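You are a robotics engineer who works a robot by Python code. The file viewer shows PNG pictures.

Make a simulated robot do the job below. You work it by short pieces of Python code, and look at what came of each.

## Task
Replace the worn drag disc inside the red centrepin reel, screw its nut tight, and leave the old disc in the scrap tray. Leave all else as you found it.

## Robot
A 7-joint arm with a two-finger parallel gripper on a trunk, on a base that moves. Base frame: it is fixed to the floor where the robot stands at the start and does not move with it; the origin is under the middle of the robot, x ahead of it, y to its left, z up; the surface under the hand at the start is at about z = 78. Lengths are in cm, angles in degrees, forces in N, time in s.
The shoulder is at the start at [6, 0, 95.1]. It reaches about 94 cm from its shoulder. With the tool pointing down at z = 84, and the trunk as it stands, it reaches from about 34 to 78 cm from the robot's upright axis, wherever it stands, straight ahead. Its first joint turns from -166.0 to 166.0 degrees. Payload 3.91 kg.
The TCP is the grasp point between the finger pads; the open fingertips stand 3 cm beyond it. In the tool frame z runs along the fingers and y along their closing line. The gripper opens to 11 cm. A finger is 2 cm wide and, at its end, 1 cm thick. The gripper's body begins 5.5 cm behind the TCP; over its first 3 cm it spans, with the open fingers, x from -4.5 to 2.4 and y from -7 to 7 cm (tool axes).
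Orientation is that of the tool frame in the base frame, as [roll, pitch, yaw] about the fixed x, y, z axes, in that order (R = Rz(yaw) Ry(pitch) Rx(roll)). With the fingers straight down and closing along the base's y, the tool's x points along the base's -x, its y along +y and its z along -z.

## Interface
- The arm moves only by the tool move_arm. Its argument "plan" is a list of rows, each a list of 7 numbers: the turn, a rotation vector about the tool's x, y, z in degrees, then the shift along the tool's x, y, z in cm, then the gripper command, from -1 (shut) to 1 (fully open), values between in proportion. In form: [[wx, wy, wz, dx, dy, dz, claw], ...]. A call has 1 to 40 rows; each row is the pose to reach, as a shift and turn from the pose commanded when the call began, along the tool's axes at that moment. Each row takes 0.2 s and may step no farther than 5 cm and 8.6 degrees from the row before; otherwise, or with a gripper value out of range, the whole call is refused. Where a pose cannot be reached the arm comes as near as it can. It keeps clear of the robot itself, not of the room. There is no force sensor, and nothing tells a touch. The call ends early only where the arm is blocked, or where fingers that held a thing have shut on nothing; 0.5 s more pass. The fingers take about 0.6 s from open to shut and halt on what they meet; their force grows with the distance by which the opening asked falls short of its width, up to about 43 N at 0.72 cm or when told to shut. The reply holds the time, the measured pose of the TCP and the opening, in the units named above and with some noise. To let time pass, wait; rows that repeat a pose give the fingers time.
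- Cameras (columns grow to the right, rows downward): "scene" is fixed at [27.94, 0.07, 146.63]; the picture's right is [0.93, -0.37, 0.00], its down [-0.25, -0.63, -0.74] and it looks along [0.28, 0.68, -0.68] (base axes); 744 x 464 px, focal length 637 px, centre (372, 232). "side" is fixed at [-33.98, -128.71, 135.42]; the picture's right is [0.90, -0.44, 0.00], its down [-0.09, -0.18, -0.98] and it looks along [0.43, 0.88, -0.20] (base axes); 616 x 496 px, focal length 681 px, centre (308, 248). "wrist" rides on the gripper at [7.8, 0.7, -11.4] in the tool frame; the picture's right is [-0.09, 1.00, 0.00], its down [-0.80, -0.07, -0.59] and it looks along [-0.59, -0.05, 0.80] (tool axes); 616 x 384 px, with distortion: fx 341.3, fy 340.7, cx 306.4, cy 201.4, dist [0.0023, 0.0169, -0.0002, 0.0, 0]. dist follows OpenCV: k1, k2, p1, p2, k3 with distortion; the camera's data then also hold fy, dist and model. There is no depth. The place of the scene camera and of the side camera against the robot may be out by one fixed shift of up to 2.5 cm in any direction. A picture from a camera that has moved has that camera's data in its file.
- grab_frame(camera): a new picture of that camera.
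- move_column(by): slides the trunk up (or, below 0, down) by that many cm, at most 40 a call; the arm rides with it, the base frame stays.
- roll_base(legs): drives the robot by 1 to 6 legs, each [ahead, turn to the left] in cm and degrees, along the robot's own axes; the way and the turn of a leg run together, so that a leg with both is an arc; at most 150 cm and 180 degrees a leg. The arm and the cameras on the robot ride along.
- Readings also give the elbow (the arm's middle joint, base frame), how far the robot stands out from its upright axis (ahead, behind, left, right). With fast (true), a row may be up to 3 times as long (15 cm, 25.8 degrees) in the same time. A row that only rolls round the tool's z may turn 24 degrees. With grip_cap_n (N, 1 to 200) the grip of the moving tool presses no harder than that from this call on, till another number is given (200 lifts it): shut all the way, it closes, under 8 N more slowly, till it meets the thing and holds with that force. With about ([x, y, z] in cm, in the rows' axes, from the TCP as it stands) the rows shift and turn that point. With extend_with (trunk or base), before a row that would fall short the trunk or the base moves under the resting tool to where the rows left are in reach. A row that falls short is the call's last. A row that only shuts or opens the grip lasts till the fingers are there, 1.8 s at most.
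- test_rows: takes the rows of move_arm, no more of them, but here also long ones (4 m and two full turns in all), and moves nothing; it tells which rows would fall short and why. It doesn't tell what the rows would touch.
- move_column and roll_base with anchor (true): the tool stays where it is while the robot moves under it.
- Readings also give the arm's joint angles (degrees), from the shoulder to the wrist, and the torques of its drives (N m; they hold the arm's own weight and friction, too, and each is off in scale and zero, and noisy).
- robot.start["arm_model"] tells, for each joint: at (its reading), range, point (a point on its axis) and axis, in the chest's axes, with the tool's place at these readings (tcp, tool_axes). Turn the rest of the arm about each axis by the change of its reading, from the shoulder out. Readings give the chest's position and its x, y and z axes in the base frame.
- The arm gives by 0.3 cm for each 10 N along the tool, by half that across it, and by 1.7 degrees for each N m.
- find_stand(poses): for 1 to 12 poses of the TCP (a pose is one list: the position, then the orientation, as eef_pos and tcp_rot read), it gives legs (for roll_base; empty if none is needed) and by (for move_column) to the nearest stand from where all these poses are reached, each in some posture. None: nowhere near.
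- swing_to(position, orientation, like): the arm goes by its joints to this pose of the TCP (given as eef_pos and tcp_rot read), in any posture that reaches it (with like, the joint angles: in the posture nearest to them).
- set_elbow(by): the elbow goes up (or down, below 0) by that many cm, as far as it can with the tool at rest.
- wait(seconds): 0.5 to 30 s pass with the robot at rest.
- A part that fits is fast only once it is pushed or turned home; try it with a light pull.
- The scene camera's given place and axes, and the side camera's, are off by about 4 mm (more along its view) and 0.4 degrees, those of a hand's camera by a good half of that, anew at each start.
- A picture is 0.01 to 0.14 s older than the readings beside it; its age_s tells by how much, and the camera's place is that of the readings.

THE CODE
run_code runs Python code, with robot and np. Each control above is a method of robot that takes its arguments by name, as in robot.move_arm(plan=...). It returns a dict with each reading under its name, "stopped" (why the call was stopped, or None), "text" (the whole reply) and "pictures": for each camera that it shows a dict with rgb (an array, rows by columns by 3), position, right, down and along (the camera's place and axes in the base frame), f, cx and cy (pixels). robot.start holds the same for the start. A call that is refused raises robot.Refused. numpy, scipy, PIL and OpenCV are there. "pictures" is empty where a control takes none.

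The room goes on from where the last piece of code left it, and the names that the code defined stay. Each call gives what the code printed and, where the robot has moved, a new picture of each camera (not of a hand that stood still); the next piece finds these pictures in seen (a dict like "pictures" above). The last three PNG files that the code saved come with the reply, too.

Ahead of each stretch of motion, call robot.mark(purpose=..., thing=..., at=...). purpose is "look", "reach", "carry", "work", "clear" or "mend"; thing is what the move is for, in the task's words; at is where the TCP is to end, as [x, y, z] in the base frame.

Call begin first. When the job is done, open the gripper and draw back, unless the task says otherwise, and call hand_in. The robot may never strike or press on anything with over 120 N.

Request:
begin()

```text
The code runs in /workdir/runs/start0.
clock: 0.0
eef_pos: [32.02, 36.73, 105.34]
tcp_rot: [180.0, 0.0, 179.9]
finger_gap: 10.99
joint angles: [-21.6, 12.3, 39.1, 96.2, -8.0, 74.3, 62.2]
joint torques: [0.24, -13.44, 0.93, -6.86, 0.03, 0.03, 0.02]
elbow: [15.61, 6.29, 131.54]
trunk travel left (down, up): [-39.6, 21.4]
robot x, y, heading: [0.38, -0.09, -0.0]
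stands out: [37.2, 25.0, 43.7, 25.8]
chest position: [0.1, 0.09, 95.14]
chest axes: [[1.0, 0.0, 0.0], [0.0, 1.0, -0.0002], [0.0, 0.0002, 1.0]]
at 0 s; pictures: scene, wrist, side
```

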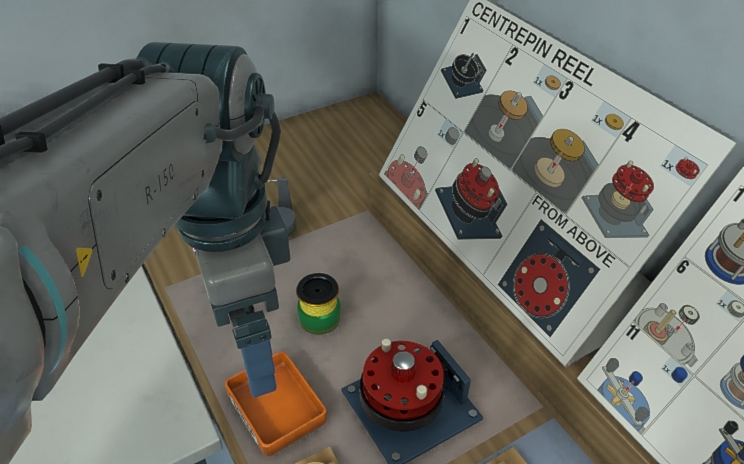

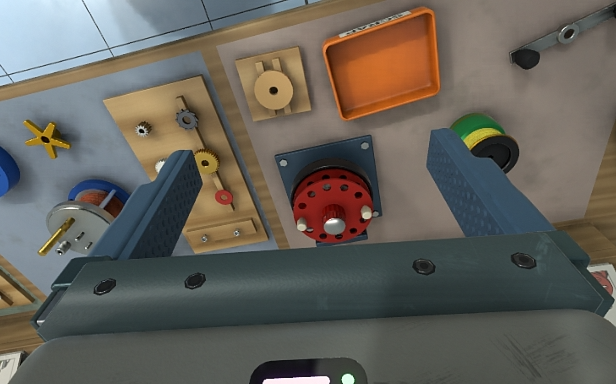

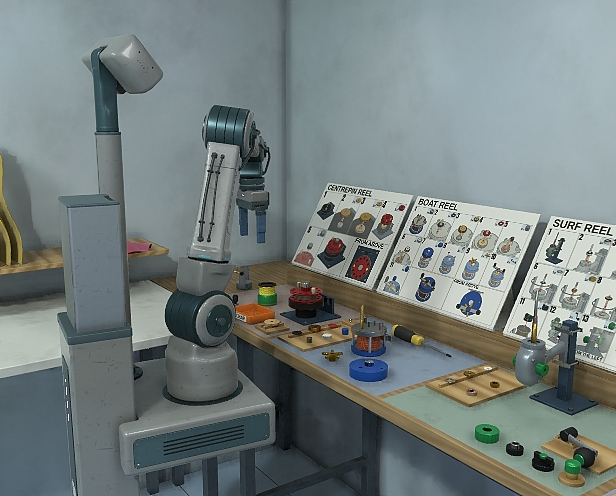

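```python
from PIL import Image
import cv2, json
S=robot.start
print(S.keys())
print(S['text'])
print(S['arm_model'])
P=S['pictures']
for k,v in P.items():
    print(k,{a:b for a,b in v.items() if a!='rgb'})
def crop(p,box,s,name):
    im=Image.fromarray(np.asarray(p['rgb'] if isinstance(p,dict) else p).astype(np.uint8)).crop(box)
    im=im.resize((int(im.width*s),int(im.height*s)),Image.LANCZOS); im.save(name)
crop(P['scene'],(370,0,744,370),3.5,'a.png')
crop(P['scene'],(210,260,530,464),4,'b.png')
crop(P['wrist'],(210,0,470,260),4.5,'c.png')
```

```text
dict_keys(['stopped', 'text', 'clock', 'eef_pos', 'tcp_rot', 'finger_gap', 'joint angles', 'joint torques', 'elbow', 'trunk travel left (down, up)', 'robot x, y, heading', 'stands out', 'chest position', 'chest axes', 'pictures', 'arm_model'])
clock: 0.0
eef_pos: [32.02, 36.73, 105.34]
tcp_rot: [180.0, 0.0, 179.9]
finger_gap: 10.99
joint angles: [-21.6, 12.3, 39.1, 96.2, -8.0, 74.3, 62.2]
joint torques: [0.24, -13.44, 0.93, -6.86, 0.03, 0.03, 0.02]
elbow: [15.61, 6.29, 131.54]
trunk travel left (down, up): [-39.6, 21.4]
robot x, y, heading: [0.38, -0.09, -0.0]
stands out: [37.2, 25.0, 43.7, 25.8]
chest position: [0.1, 0.09, 95.14]
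chest axes: [[1.0, 0.0, 0.0], [0.0, 1.0, -0.0002], [0.0, 0.0002, 1.0]]
{'at': [-21.55, 12.25, 39.13, 96.22, -7.99, 74.33, 62.22], 'range': [[-164.0, 164.0], [-84.0, 118.0], [-147.0, 147.0], [2.0, 147.0], [-164.0, 164.0], [-115.0, 115.0], [-172.0, 172.0]], 'point': [[6.0, -0.01, -15.99], [6.0, -0.02, 0.01], [8.25, 0.87, 11.15], [15.29, 6.21, 36.52], [21.25, 16.4, 37.11], [31.94, 36.67, 30.7], [31.94, 36.68, 23.7]], 'axis': [[0.0, 0.0002, -1.0], [-0.3674, 0.9301, 0.0002], [0.1973, 0.0778, 0.9772], [-0.8586, 0.4949, 0.134], [0.449, 0.8519, -0.2694], [-0.8846, 0.4663, 0.0001], [0.0002, 0.0007, -1.0]], 'slides': [False, False, False, False, False, False, False], 'tcp': [31.94, 36.69, 10.2], 'tool_axes': [[-1.0, 0.0003, -0.0002], [0.0003, 1.0, 0.0007], [0.0002, 0.0007, -1.0]]}
scene {'position': array([2.7940e+01, 7.0000e-02, 1.4663e+02]), 'right': array([ 0.9271, -0.3749,  0.    ]), 'down': array([-0.2539, -0.6278, -0.7358]), 'along': array([ 0.2758,  0.6821, -0.6772]), 'f': 637.4, 'cx': 372.0, 'cy': 232.0, 'age_s': 0.042}
wrist {'position': array([ 24.17,  37.31, 116.59]), 'right': array([ 8.820e-02,  9.961e-01, -3.000e-04]), 'down': array([ 0.8007, -0.0708,  0.5949]), 'along': array([ 0.5925, -0.0527, -0.8038]), 'f': 341.3, 'cx': 306.4, 'cy': 201.4, 'fy': 340.7, 'dist': array([ 0.0023,  0.0169, -0.0002,  0.    ,  0.    ]), 'model': 'radial', 'age_s': 0.054}
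side {'position': array([ -33.98, -128.71,  135.42]), 'right': array([ 0.8971, -0.4419,  0.    ]), 'down': array([-0.0891, -0.181 , -0.9794]), 'along': array([ 0.4328,  0.8786, -0.2017]), 'f': 681.4, 'cx': 308.0, 'cy': 248.0, 'age_s': 0.032}
at 0 s; pictures: a.png, b.png, c.png
```

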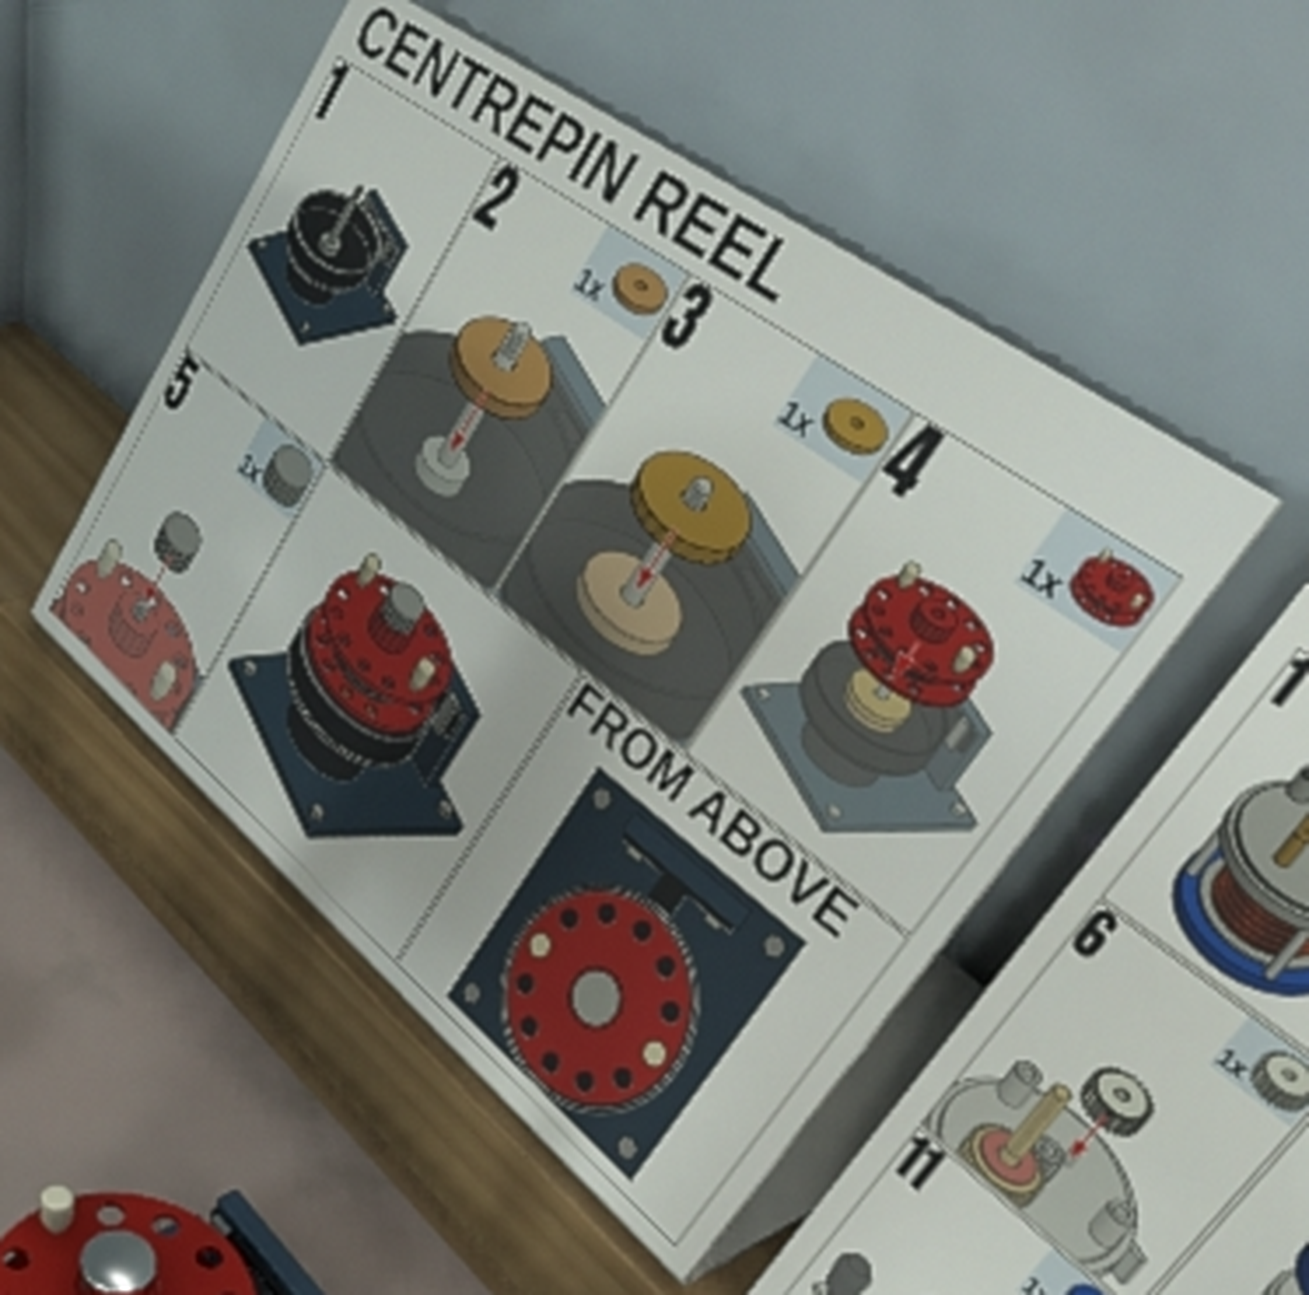

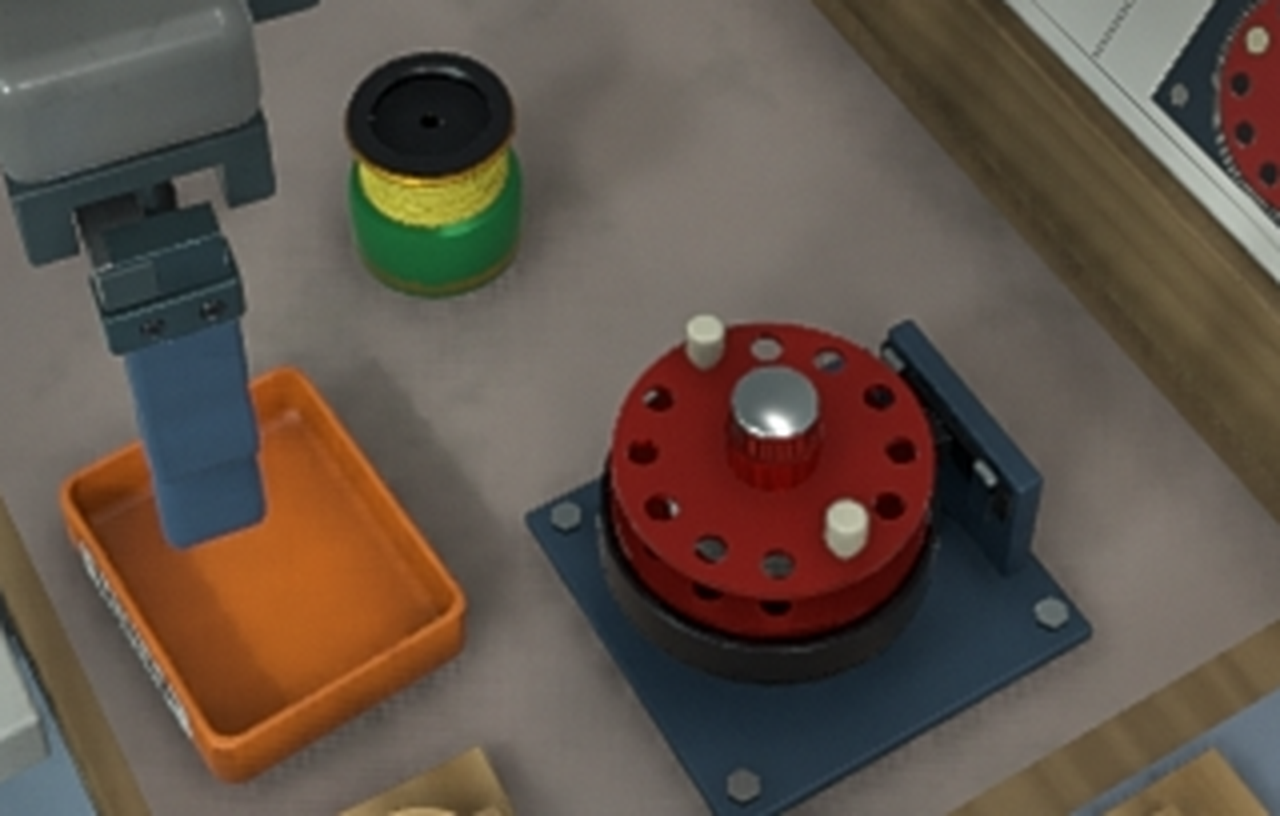

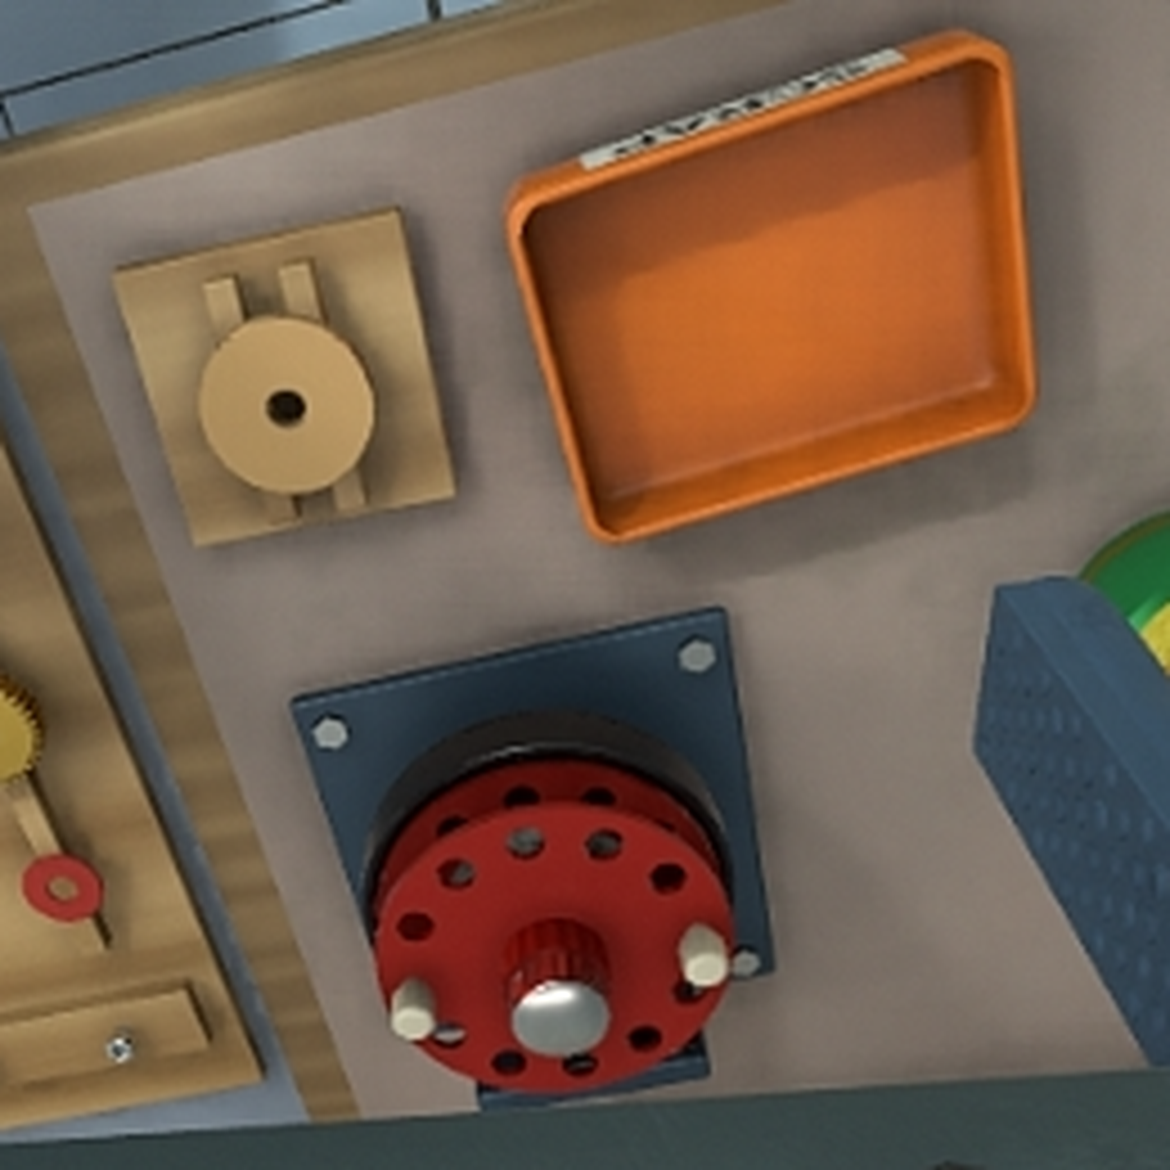

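```python
from scipy.spatial.transform import Rotation as Rot
from scipy.optimize import least_squares
def grab(cam,n=1):
    fr=[]
    for i in range(n):
        r=robot.grab_frame(camera=cam); fr.append(r['pictures'][cam])
    p=dict(fr[-1]); p['rgb']=np.mean([np.asarray(f['rgb'],float) for f in fr],0)
    for k in ['position','right','down','along']:
        p[k]=np.mean([f[k] for f in fr],0)
    p['r']={k:v for k,v in r.items() if k!='pictures'}
    return p
def proj(p,X):
    X=np.atleast_2d(np.array(X,float))-p['position']
    x=X@p['right'];y=X@p['down'];z=X@p['along']
    x=x/z;y=y/z
    if 'dist' in p:
        k1,k2,p1,p2,k3=p['dist']; r2=x*x+y*y; s=1+k1*r2+k2*r2*r2+k3*r2**3
        x,y=x*s+2*p1*x*y+p2*(r2+2*x*x), y*s+p1*(r2+2*y*y)+2*p2*x*y
    return np.stack([p['cx']+p['f']*x,p['cy']+p.get('fy',p['f'])*y],-1)
def ray(p,uv):
    x=(uv[0]-p['cx'])/p['f'];y=(uv[1]-p['cy'])/p.get('fy',p['f'])
    if 'dist' in p:
        K=np.array([[p['f'],0,p['cx']],[0,p['fy'],p['cy']],[0,0,1]])
        x,y=cv2.undistortPoints(np.array([[uv]],float),K,np.array(p['dist']))[0,0]
    d=x*p['right']+y*p['down']+p['along']; return d/np.linalg.norm(d)
def onz(p,uv,z):
    d=ray(p,uv); return p['position']+d*(z-p['position'][2])/d[2]
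def tri(*obs):
    A=np.zeros((3,3));b=np.zeros(3)
    for p,uv in obs:
        d=ray(p,uv);M=np.eye(3)-np.outer(d,d);A+=M;b+=M@p['position']
    X=np.linalg.solve(A,b)
    return X,[np.round(proj(p,X)[0]-uv,1) for p,uv in obs]
sc0=grab('scene',8);wr0=grab('wrist',8);sd0=grab('side',8)
print(sc0['r'])
crop(sd0,(215,250,375,370),8,'a.png')
crop(sc0,(330,320,490,464),8,'b.png')
crop(wr0,(260,120,400,260),8,'c.png')
np.set_printoptions(precision=2,suppress=True)
```

```text
{'stopped': None, 'text': 'taken', 'taken': ''}
at 0 s; pictures: a.png, b.png, c.png
```

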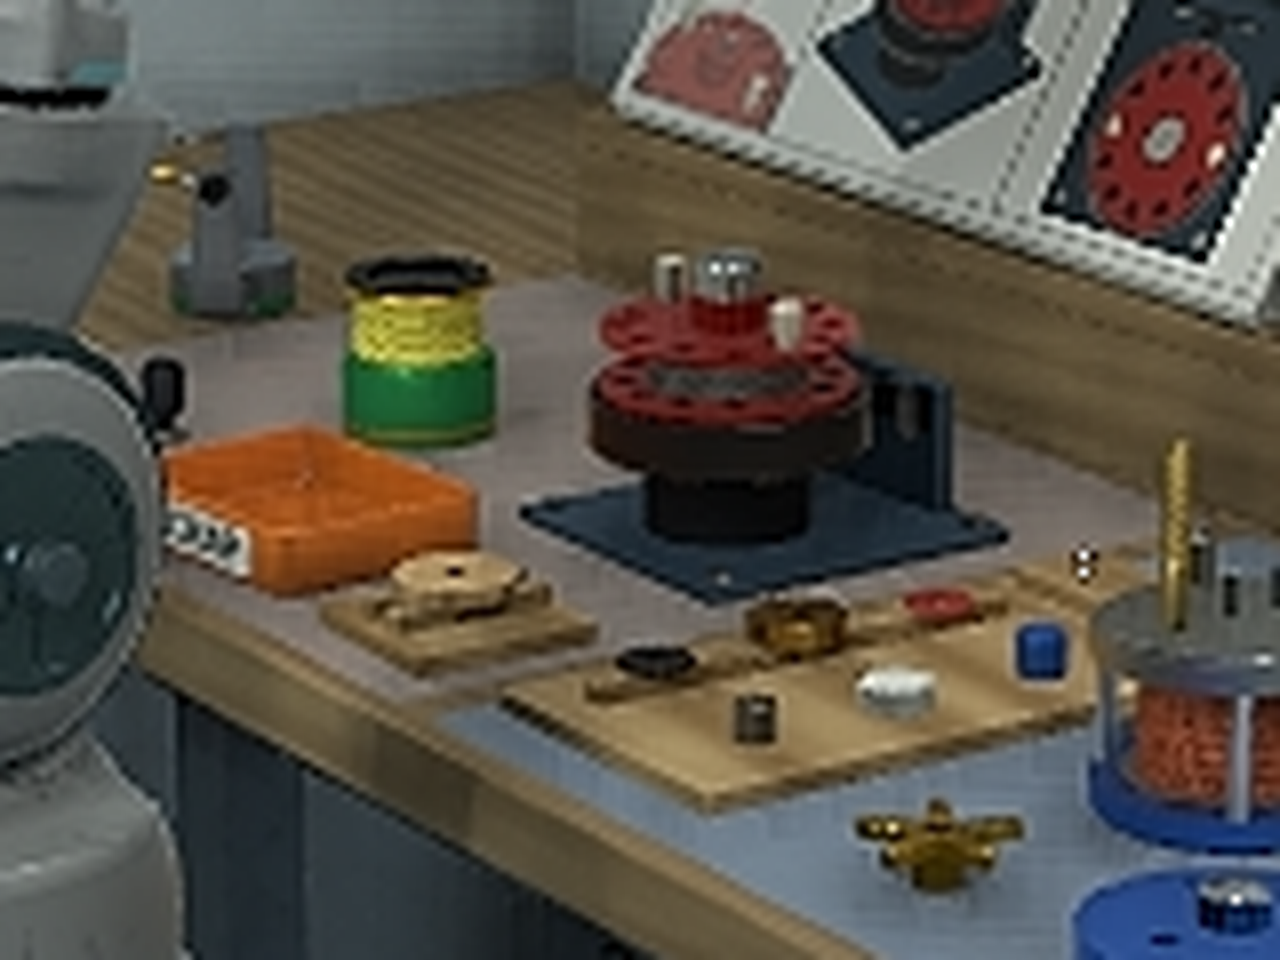

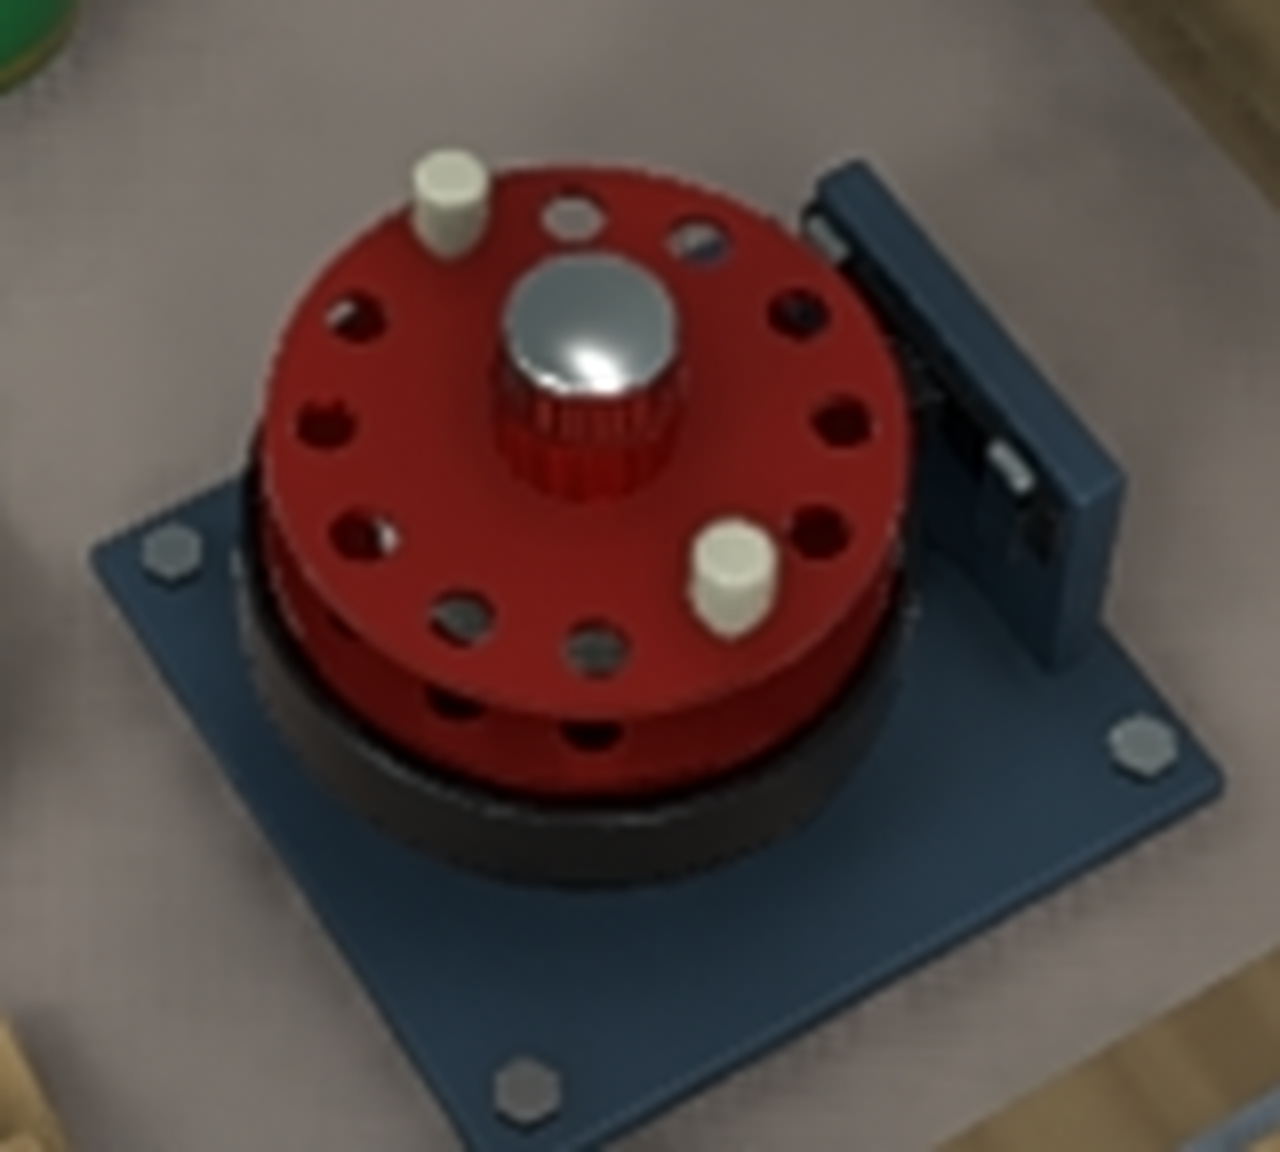

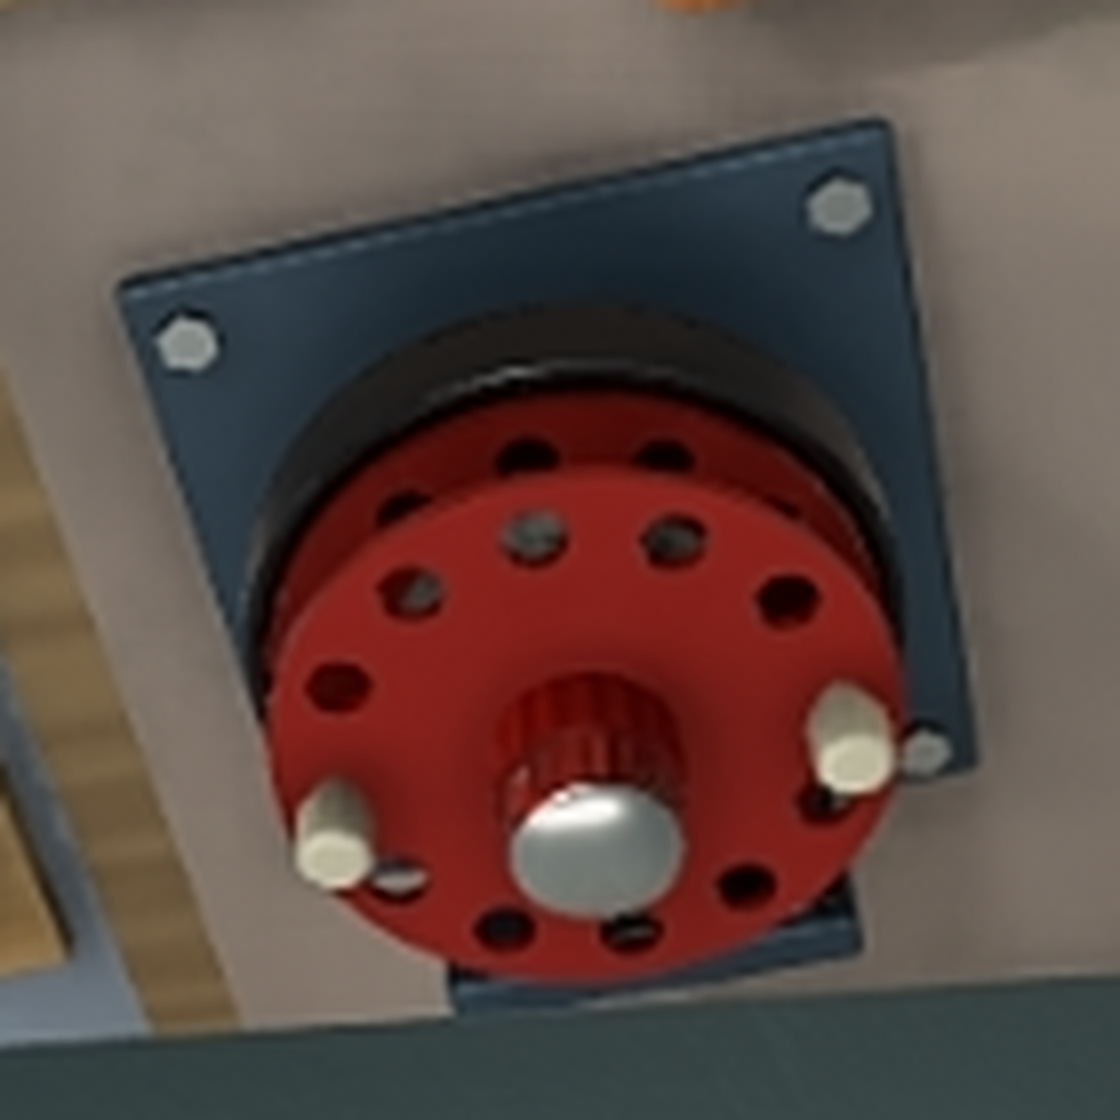

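```python
def U(box,s): return lambda x,y: np.array([box[0]+x/s,box[1]+y/s])
a=U((215,250),8);b=U((330,320),8);c=U((260,120),8)
F={'nut':(a(728,260),b(591,325),c(597,850)),
'knobL':(a(670,260),b(450,177),c(857,762)),
'knobR':(a(787,303),b(734,551),c(333,858)),
'boltFR':(a(724,578),b(527,1088),c(187,345)),
'boltFL':(None,b(171,550),c(840,207)),
}
for k,(u,v,w) in F.items():
    print(k,'sc+wr',tri((sc0,v),(wr0,w)))
    if u is not None:
        print('   sd+wr',tri((sd0,u),(wr0,w))); print('   sd+sc',tri((sd0,u),(sc0,v)))
for uv in [(273.5,90.5),(323,42),(432,6),(440,92),(343,121),(217,45),(290,247)]:
    print(uv,onz(wr0,uv,78),onz(wr0,uv,80.5))
```

```text
nut sc+wr (array([47.22, 37.88, 89.24]), [array([ 1.9, -4.8]), array([-3.2, -4.3])])
   sd+wr (array([48.29, 38.36, 87.63]), [array([ 1.9, -1.7]), array([ 0.7, -6.6])])
   sd+sc (array([47.63, 38.66, 87.14]), [array([-0.7, -0. ]), array([1.6, 0.1])])
knobL sc+wr (array([46.57, 41.33, 88.65]), [array([ 1.6, -4.4]), array([-3.2, -4. ])])
   sd+wr (array([47.78, 42.03, 86.79]), [array([ 1.9, -1.6]), array([ 0.8, -6.3])])
   sd+sc (array([47.07, 42.33, 86.36]), [array([-0.8, -0. ]), array([1.9, 0.2])])
knobR sc+wr (array([47.81, 34.37, 88.36]), [array([ 2.1, -4.8]), array([-3. , -4.2])])
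   sd+wr (array([48.75, 34.66, 86.9 ]), [array([ 1.9, -1.8]), array([ 0.7, -6.3])])
   sd+sc (array([48.14, 34.98, 86.39]), [array([-0.6, -0. ]), array([1.5, 0.1])])
boltFR sc+wr (array([44.3 , 32.34, 80.05]), [array([ 3.5, -5.3]), array([-2.9, -4.9])])
   sd+wr (array([45.39, 32.55, 77.93]), [array([ 2.3, -1.5]), array([ 0.8, -5.7])])
   sd+sc (array([44.56, 32.98, 77.51]), [array([-1.1, -0. ]), array([2.6, 0.2])])
boltFL sc+wr (array([42.61, 42.14, 80.56]), [array([ 2.8, -4.8]), array([-3. , -4.8])])
(273.5, 90.5) [36.69 32.45 78.  ] [35.88 32.76 80.5 ]
(323, 42) [32.12 38.34 78.  ] [31.6  38.27 80.5 ]
(432, 6) [29.84 49.21 78.  ] [29.47 48.44 80.5 ]
(440, 92) [38.54 51.25 78.  ] [37.61 50.34 80.5 ]
(343, 121) [41.05 40.2  78.  ] [39.96 40.02 80.5 ]
(217, 45) [31.44 27.25 78.  ] [30.97 27.9  80.5 ]
(290, 247) [61.23 31.45 78.  ] [58.83 31.83 80.5 ]
at 0 s; pictures: none, as the robot has not moved
```

```python
def shifted(p,s):
    q=dict(p);q['position']=p['position']+s;return q
F['disc']=(a(457,571),None,np.array([210+286/4.5,407/4.5]))
def res(s):
    out=[]
    for k,(u,v,w) in F.items():
        ob=[(p,x) for p,x in [(shifted(sd0,s[:3]+s[3:6]),u),(shifted(sc0,s[:3]+s[6:9]),v),(wr0,w)] if x is not None]
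        X,_=tri(*ob)
        for p,x in ob: out+=list(proj(p,X)[0]-x)
    return np.r_[np.array(out)/0.5,s[3:6]/1.0,s[6:]/0.5,s[:3]/2]
s=least_squares(res,np.zeros(9)).x;print(s)
for k,(u,v,w) in F.items():
    ob=[(p,x) for p,x in [(shifted(sd0,s[:3]+s[3:6]),u),(shifted(sc0,s[:3]+s[6:9]),v),(wr0,w)] if x is not None]
    print(k,tri(*ob))
for i in range(5):
    p=robot.grab_frame(camera='wrist')['pictures']['wrist'];print(p['position'].tolist(),p['right'].tolist(),p['along'].tolist())

def Ryaw(y): return Rot.from_euler('xyz',[180,0,y],degrees=True)
cmd={'p':np.array(S['eef_pos'],float),'yaw':179.95,'gap':11.0}
def claw(g): return float(np.clip(g/11*2-1,-1,1))
def rows_from(poses):
    R0=Ryaw(cmd['yaw']);rows=[]
    for p,y,g in poses:
        d=R0.inv().apply(np.array(p)-cmd['p'])
        rows.append([0,0,float(-(y-cmd['yaw'])),*map(float,d),claw(g)])
    return rows
def lin(p,y,g,n):
    out=[]
    for i in range(1,n+1):
        t=i/n
        out.append((cmd['p']+(np.array(p)-cmd['p'])*t,cmd['yaw']+(y-cmd['yaw'])*t,cmd['gap']+(g-cmd['gap'])*t))
    return out
print(robot.test_rows(plan=rows_from(lin([48,38.3,96],70,4,14)))['text'])
```

```text
[ 1.44 -0.56  0.77 -0.21  0.21 -0.08  0.14 -0.09  0.07]
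nut (array([49.07, 38.23, 87.82]), [array([ 0.1, -0. ]), array([-0.3, -0.1]), array([-0.1, -0. ])])
knobL (array([48.51, 41.92, 87.01]), [array([-0.,  0.]), array([-0.1, -0. ]), array([-0.1,  0.2])])
knobR (array([49.55, 34.51, 87.08]), [array([0.2, 0. ]), array([-0.7,  0. ]), array([-0. ,  0.2])])
boltFR (array([45.97, 32.42, 78.28]), [array([-0.2, -0.2]), array([0.9, 0.4]), array([ 0.2, -0.4])])
boltFL (array([44.26, 42.77, 78.6 ]), [array([ 0.1, -0.2]), array([-0.1, -0.2])])
disc (array([36.13, 32.67, 79.8 ]), [array([-0.1,  0. ]), array([-0. ,  0.3])])
[24.17, 37.31, 116.59] [0.0882, 0.9961, -0.0003] [0.5925, -0.0527, -0.8038]
[24.17, 37.31, 116.59] [0.0882, 0.9961, -0.0003] [0.5925, -0.0527, -0.8038]
[24.17, 37.31, 116.59] [0.0882, 0.9961, -0.0003] [0.5925, -0.0527, -0.8038]
[24.17, 37.31, 116.59] [0.0882, 0.9961, -0.0003] [0.5925, -0.0527, -0.8038]
[24.17, 37.31, 116.59] [0.0882, 0.9961, -0.0003] [0.5925, -0.0527, -0.8038]
every row is in reach
at 0 s; pictures: scene, wrist, side
```

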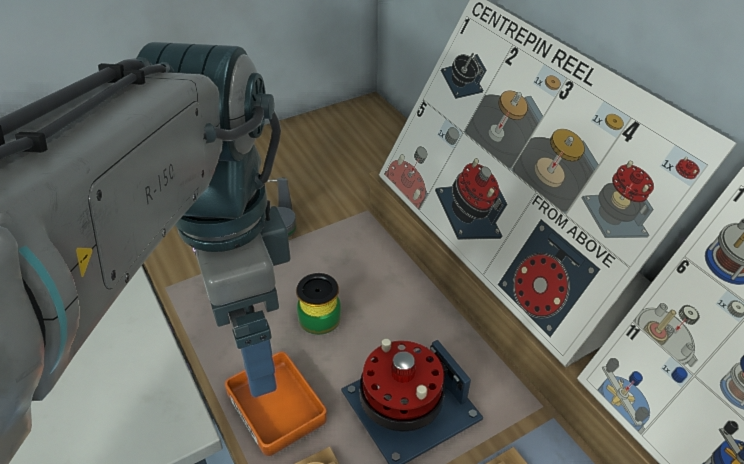

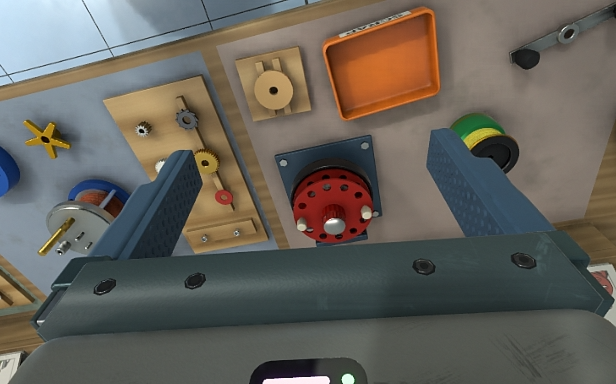

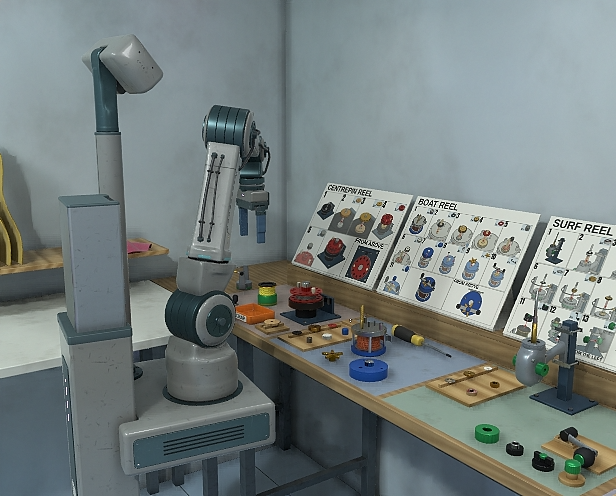

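```python
SS=s.copy()
scs=lambda p:shifted(p,SS[:3]+SS[6:9]); sds=lambda p:shifted(p,SS[:3]+SS[3:6])
print(tri((scs(sc0),(379,176)),(sds(sd0),(292,263))),tri((scs(sc0),(566,365)),(sds(sd0),(372,290))))
LOG=[]
def run(poses,show=True,**kw):
    r=robot.move_arm(plan=rows_from(poses),**kw)
    p,y,g=poses[-1]
    cmd.update(p=np.array(p,float),yaw=float(y),gap=float(g))
    LOG.append({**{k:v for k,v in r.items() if k!='pictures'},'cmd':dict(cmd)})
    if show: print('cmd',cmd['p'],round(cmd['yaw'],1),cmd['gap'],'| pos',r['eef_pos'],r['tcp_rot'],'gap',r['finger_gap'],'\n  j',r['joint angles'],'tq',r['joint torques'],'chest',r['chest position'],'t',r['clock'])
    if r['stopped']: print('STOPPED',r['text'])
    return r
def ease(t): return t*t*(3-2*t)
def trap(n,ramp=2):
    w=np.array([min(1,(i+1)/(ramp+1),(n-i)/(ramp+1)) for i in range(n)]);return np.cumsum(w)/w.sum()
def seg(p=None,y=None,g=None,n=5,start=None,ramp=1):
    p0,y0,g0=start if start else (cmd['p'],cmd['yaw'],cmd['gap'])
    p=p0 if p is None else np.array(p,float);y=y0 if y is None else y;g=g0 if g is None else g
    return [(p0+(p-p0)*t,y0+(y-y0)*t,g0+(g-g0)*t) for t in trap(n,ramp)]
robot.mark(purpose='reach',thing='nut of the red centrepin reel',at=[49.0,38.2,89.8])
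r=run(seg([49.0,38.2,93.5],70,4.0,15))
wr1=grab('wrist',6);sc1=grab('scene',4);sd1=grab('side',4)
crop(wr1,(156,0,456,260),4,'a.png');crop(sc1,(330,260,490,440),6,'b.png');crop(sd1,(260,230,360,330),8,'c.png')
print({k:v for k,v in wr1.items() if k!='rgb'})
```

```text
(array([61.2 , 74.28, 84.84]), [array([1.1, 0.1]), array([-0.5, -0.1])]) (array([67.4 , 32.37, 84.91]), [array([-1.3,  0.2]), array([ 0.5, -0.2])])
cmd [49.  38.2 93.5] 70.0 4.0 | pos [48.9, 38.2, 93.34] [179.9, 0.3, 69.9] gap 3.98 
  j [-33.3, 33.9, 13.0, 80.8, -8.0, 66.3, 157.5] tq [-0.3, -23.93, 1.09, -6.7, -0.04, -0.08, -0.01] chest [0.11, 0.1, 95.17] t 3.4
{'position': array([ 52.16,  45.47, 104.81]), 'right': array([ 0.91, -0.42,  0.  ]), 'down': array([-0.34, -0.73,  0.6 ]), 'along': array([-0.25, -0.54, -0.8 ]), 'f': 341.3, 'cx': 306.4, 'cy': 201.4, 'fy': 340.7, 'dist': array([ 0.  ,  0.02, -0.  ,  0.  ,  0.  ]), 'model': 'radial', 'age_s': 0.044, 'r': {'stopped': None, 'text': 'taken', 'taken': ''}}
at 3 s; pictures: scene, wrist, side, a.png, b.png, c.png
```

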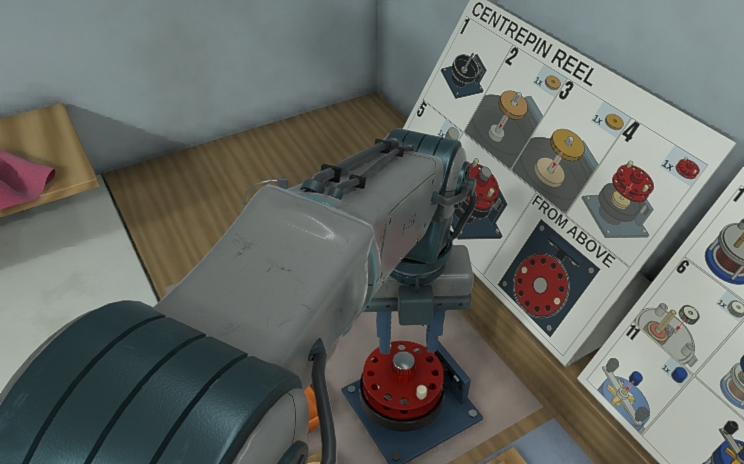

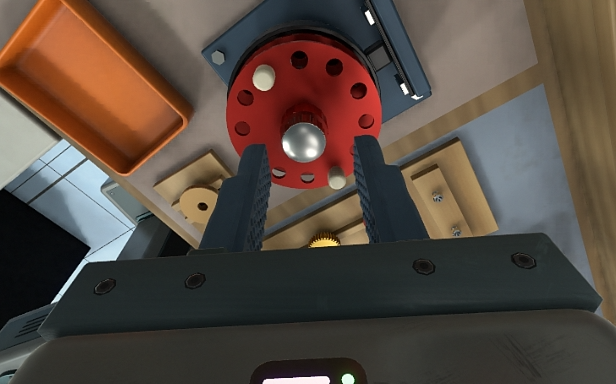

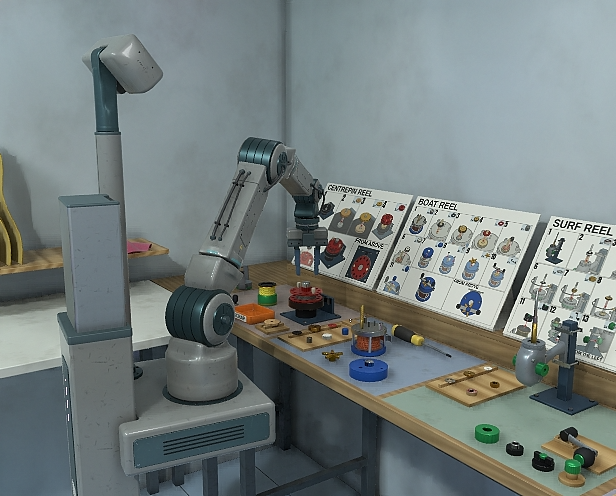

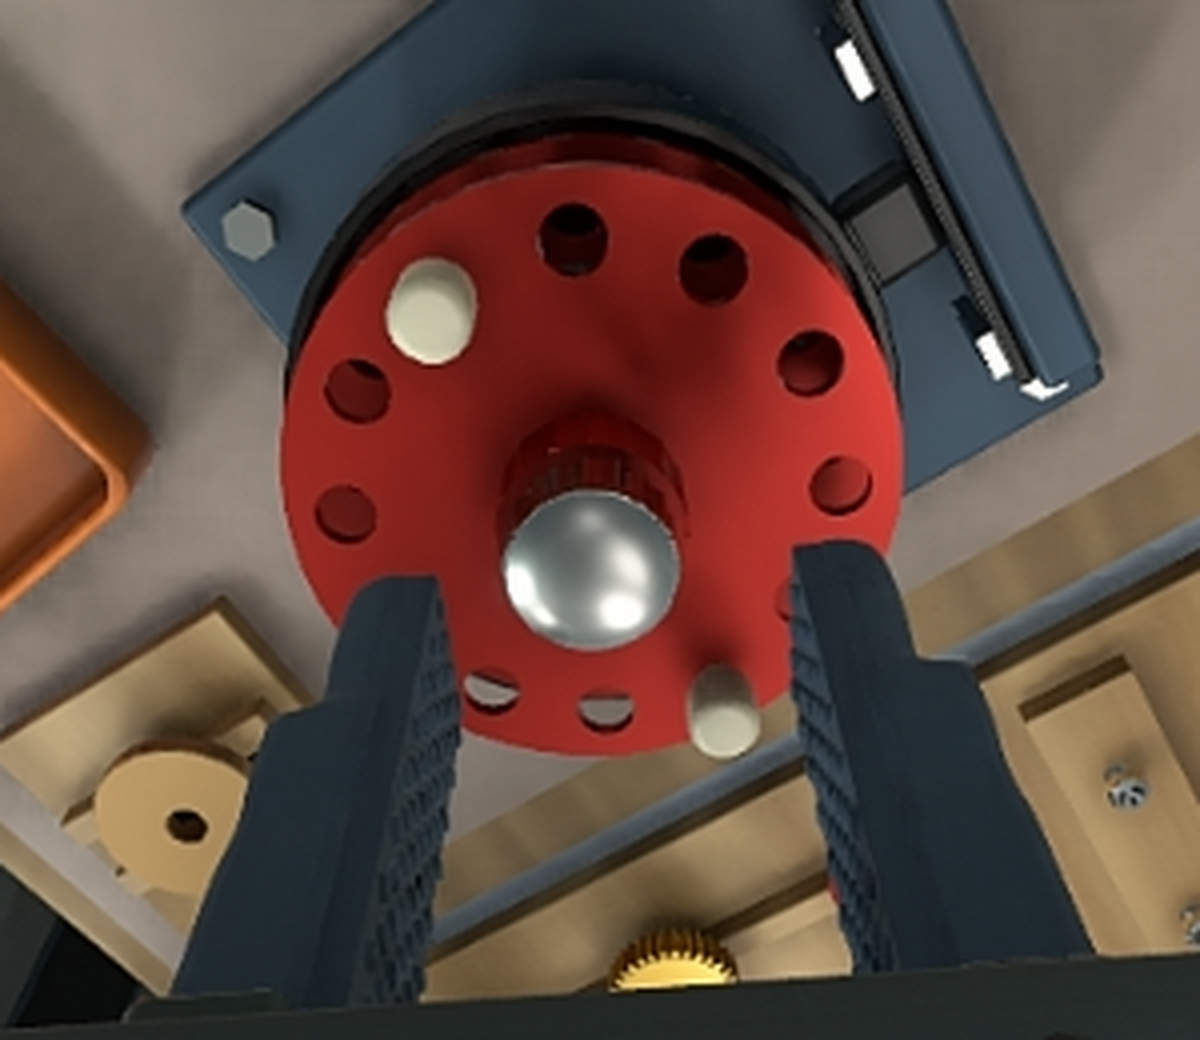

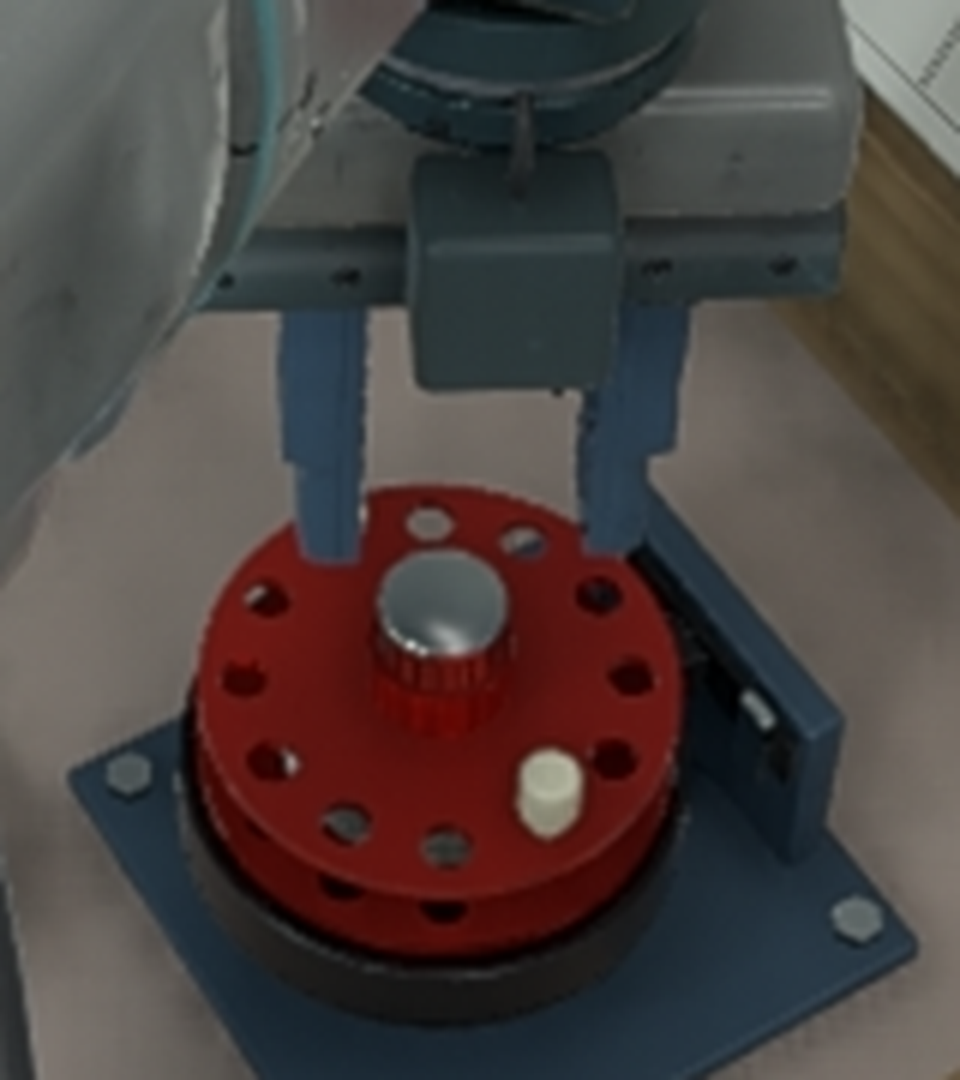

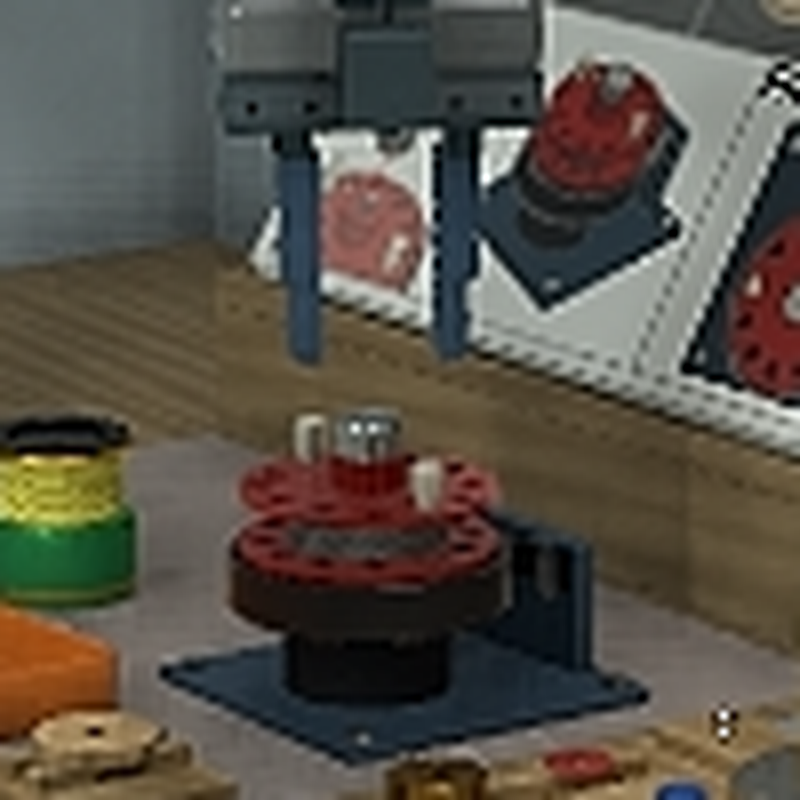

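```python
np.set_printoptions(precision=3,suppress=True,linewidth=160)
d=U((156,0),4);e=U((330,260),6);f_=U((260,230),8)
H={'wr1':{68:d(573,239),38:d(713,269),8:d(811,363),-22:d(842,485),-112:d(606,709),-142:d(491,690),158:d(346,514),128:d(357,390)},
'wr0':{38:c(746,886),-22:c(503,928),-52:c(397,878),-112:c(338,686),-142:c(411,593),-172:c(534,538),158:c(672,541),128:c(786,601)},
'sc0':{68:b(573,214),38:b(699,241),8:b(799,314),-22:b(841,421),-52:b(818,533),-112:b(596,648),-142:b(461,618),-172:b(363,536),158:b(326,424),128:b(356,317)}}
G={'nut':{'sd0':a(728,260),'sc0':b(591,325),'wr0':c(597,850),'wr1':d(592,569)},
'knobL':{'sd0':a(670,260),'sc0':b(450,177),'wr0':c(857,762),'wr1':d(431,322)},
'knobR':{'sd0':a(787,303),'sc0':b(734,551),'wr0':c(333,858),'wr1':d(725,729)},
'boltFR':{'sd0':a(724,578),'sc0':b(527,1088),'wr0':c(187,345)},
'boltFL':{'sc0':b(171,550),'wr0':c(840,207),'wr1':d(248,232)},
'disc':{'sd0':a(457,571),'wr0':np.array([210+286/4.5,407/4.5]),'wr1':d(187,825)}}
def adj(p,v):
    # v: shift (cm) and turn (deg) in the camera's own axes
    M=np.stack([p['right'],p['down'],p['along']],1)
    q=dict(p);q['position']=p['position']+M@v[:3]
    M2=M@Rot.from_rotvec(v[3:6],degrees=True).as_matrix()
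    q['right'],q['down'],q['along']=M2.T;return q
def cams(x): return {'wr0':adj(wr0,x[:6]),'wr1':adj(wr1,x[:6]),'sc0':adj(shifted(sc0,x[18:21]),x[6:12]),'sd0':adj(shifted(sd0,x[18:21]),x[12:18])}
def toolpt(r,v): return np.array(r['eef_pos'])+Rot.from_euler('xyz',r['tcp_rot'],degrees=True).apply(v)
r1=LOG[0]
def res(x,verbose=False):
    C=cams(x);o=[]
    cx,cy,z,rad,ph=x[21:26]
    for k,h in H.items():
        for an,uv in h.items():
            t=np.radians(an+ph);o+=list((proj(C[k],[cx+rad*np.cos(t),cy+rad*np.sin(t),z])[0]-uv)/0.3)
    for k,g in G.items():
        X,er=tri(*[(C[n],uv) for n,uv in g.items()])
        if verbose: print(k,X,er)
        for n,uv in g.items(): o+=list((proj(C[n],X)[0]-uv)/0.4)
    fx=x[26]
    o+=list((proj(C['wr1'],toolpt(r1,[fx,-2,3]))[0]-d(437,577))/1.0)
    o+=list((proj(C['wr1'],toolpt(r1,[fx,2,3]))[0]-d(792,548))/1.0)
    o+=list((proj(C['sc0'],toolpt(r1,[-fx,-2,3]))[0]-e(358,563))/0.6)
    o+=list((proj(C['sc0'],toolpt(r1,[-fx,2,3]))[0]-e(585,555))/0.6)
    o+=list((proj(C['sd0'],toolpt(r1,[-fx,0,3]))[0]-f_(381,364))/0.6)
    if verbose: print(np.array(o[-10:]))
    return np.r_[o,x[:3]/0.15,x[3:6]/0.2,x[6:9]/0.4,x[9:12]/0.3,x[12:15]/0.5,x[15:18]/0.3,x[18:21]/1.5,(fx-0.85)/0.15]
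x0=np.zeros(27);x0[21:27]=[49,38.2,85,3.7,0,0.9]
sol=least_squares(res,x0);X=sol.x;print(X,sol.cost);res(X,True)
print(np.sqrt(np.diag(np.linalg.inv(sol.jac.T@sol.jac))))
```

```text
[-0.117 -0.134  0.029  0.252 -0.047  0.018  0.056  0.132 -0.103 -0.134  0.257 -0.171 -0.021 -0.132  0.309  0.098  0.035  0.173  0.997  0.294  0.221 48.448
 38.064 85.745  3.679  0.426  0.951] 17.451119252293598
nut [48.471 38.083 88.058] [array([-0.,  0.]), array([-0. , -0.1]), array([-0.1,  0.1]), array([0., 0.])]
knobL [47.915 41.702 87.276] [array([-0.1,  0.1]), array([ 0.2, -0. ]), array([-0.2,  0.4]), array([-0.5, -0.2])]
knobR [48.973 34.438 87.3  ] [array([0.1, 0.1]), array([-0.2,  0.1]), array([0.2, 0.3]), array([-0.2,  0.2])]
boltFR [45.429 32.377 78.579] [array([-0.2, -0.2]), array([0.9, 0.6]), array([ 0.4, -0.3])]
boltFL [43.753 42.574 78.895] [array([ 0. , -0.2]), array([-0.1, -0.2]), array([ 0.1, -0. ])]
disc [35.696 32.613 80.102] [array([ 0., -0.]), array([-0. ,  0.1]), array([-0.2, -0. ])]
[ 1.344 -0.169 -1.215  0.245  0.71  -0.176 -0.913  0.423 -0.172 -0.576]
[0.044 0.08  0.09  0.09  0.084 0.14  0.364 0.365 0.371 0.21  0.206 0.16  0.446 0.449 0.466 0.162 0.161 0.215 0.433 0.466 0.432 0.022 0.025 0.118 0.017 0.154
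 0.073]
at 3 s; pictures: none, as the robot has not moved
```

```python
from PIL import ImageDraw
W=lambda p:adj(p,X[:6]); SC=lambda p:adj(shifted(p,X[18:21]),X[6:12]); SD=lambda p:adj(shifted(p,X[18:21]),X[12:18])
def circ(c,z,r,n=72):
    t=np.linspace(0,2*np.pi,n,endpoint=False);return np.c_[c[0]+r*np.cos(t),c[1]+r*np.sin(t),np.full(n,z)]
def over(p,box,s,name,sets,gamma=1.0):
    im=Image.fromarray((255*(np.clip(np.asarray(p['rgb'],float),0,255)/255)**gamma).astype(np.uint8)).crop(box)
    im=im.resize((int(im.width*s),int(im.height*s)),Image.BICUBIC);dr=ImageDraw.Draw(im)
    cols=['lime','cyan','yellow','magenta','white','orange','blue']
    for i,pts in enumerate(sets):
        for u,v in (proj(p,pts)-box[:2])*s: dr.ellipse([u-1.2,v-1.2,u+1.2,v+1.2],fill=cols[i%7])
    im.save(name)
AX=np.array([48.45,38.07])
sets=[circ(AX,85.75,4.6),circ(AX,85.75,1.3,36),circ(AX,86.75,1.3,36),circ(AX,88.0,1.15,36),circ(AX,83.4,4.9),circ(AX,81.6,4.9)]
over(W(wr1),(220,10,400,200),6,'a.png',sets,0.6);over(W(wr0),(280,150,390,250),10,'b.png',sets,0.6);over(SD(sd0),(275,270,345,330),16,'c.png',sets,0.7)
```

```text
at 3 s; pictures: a.png, b.png, c.png
```

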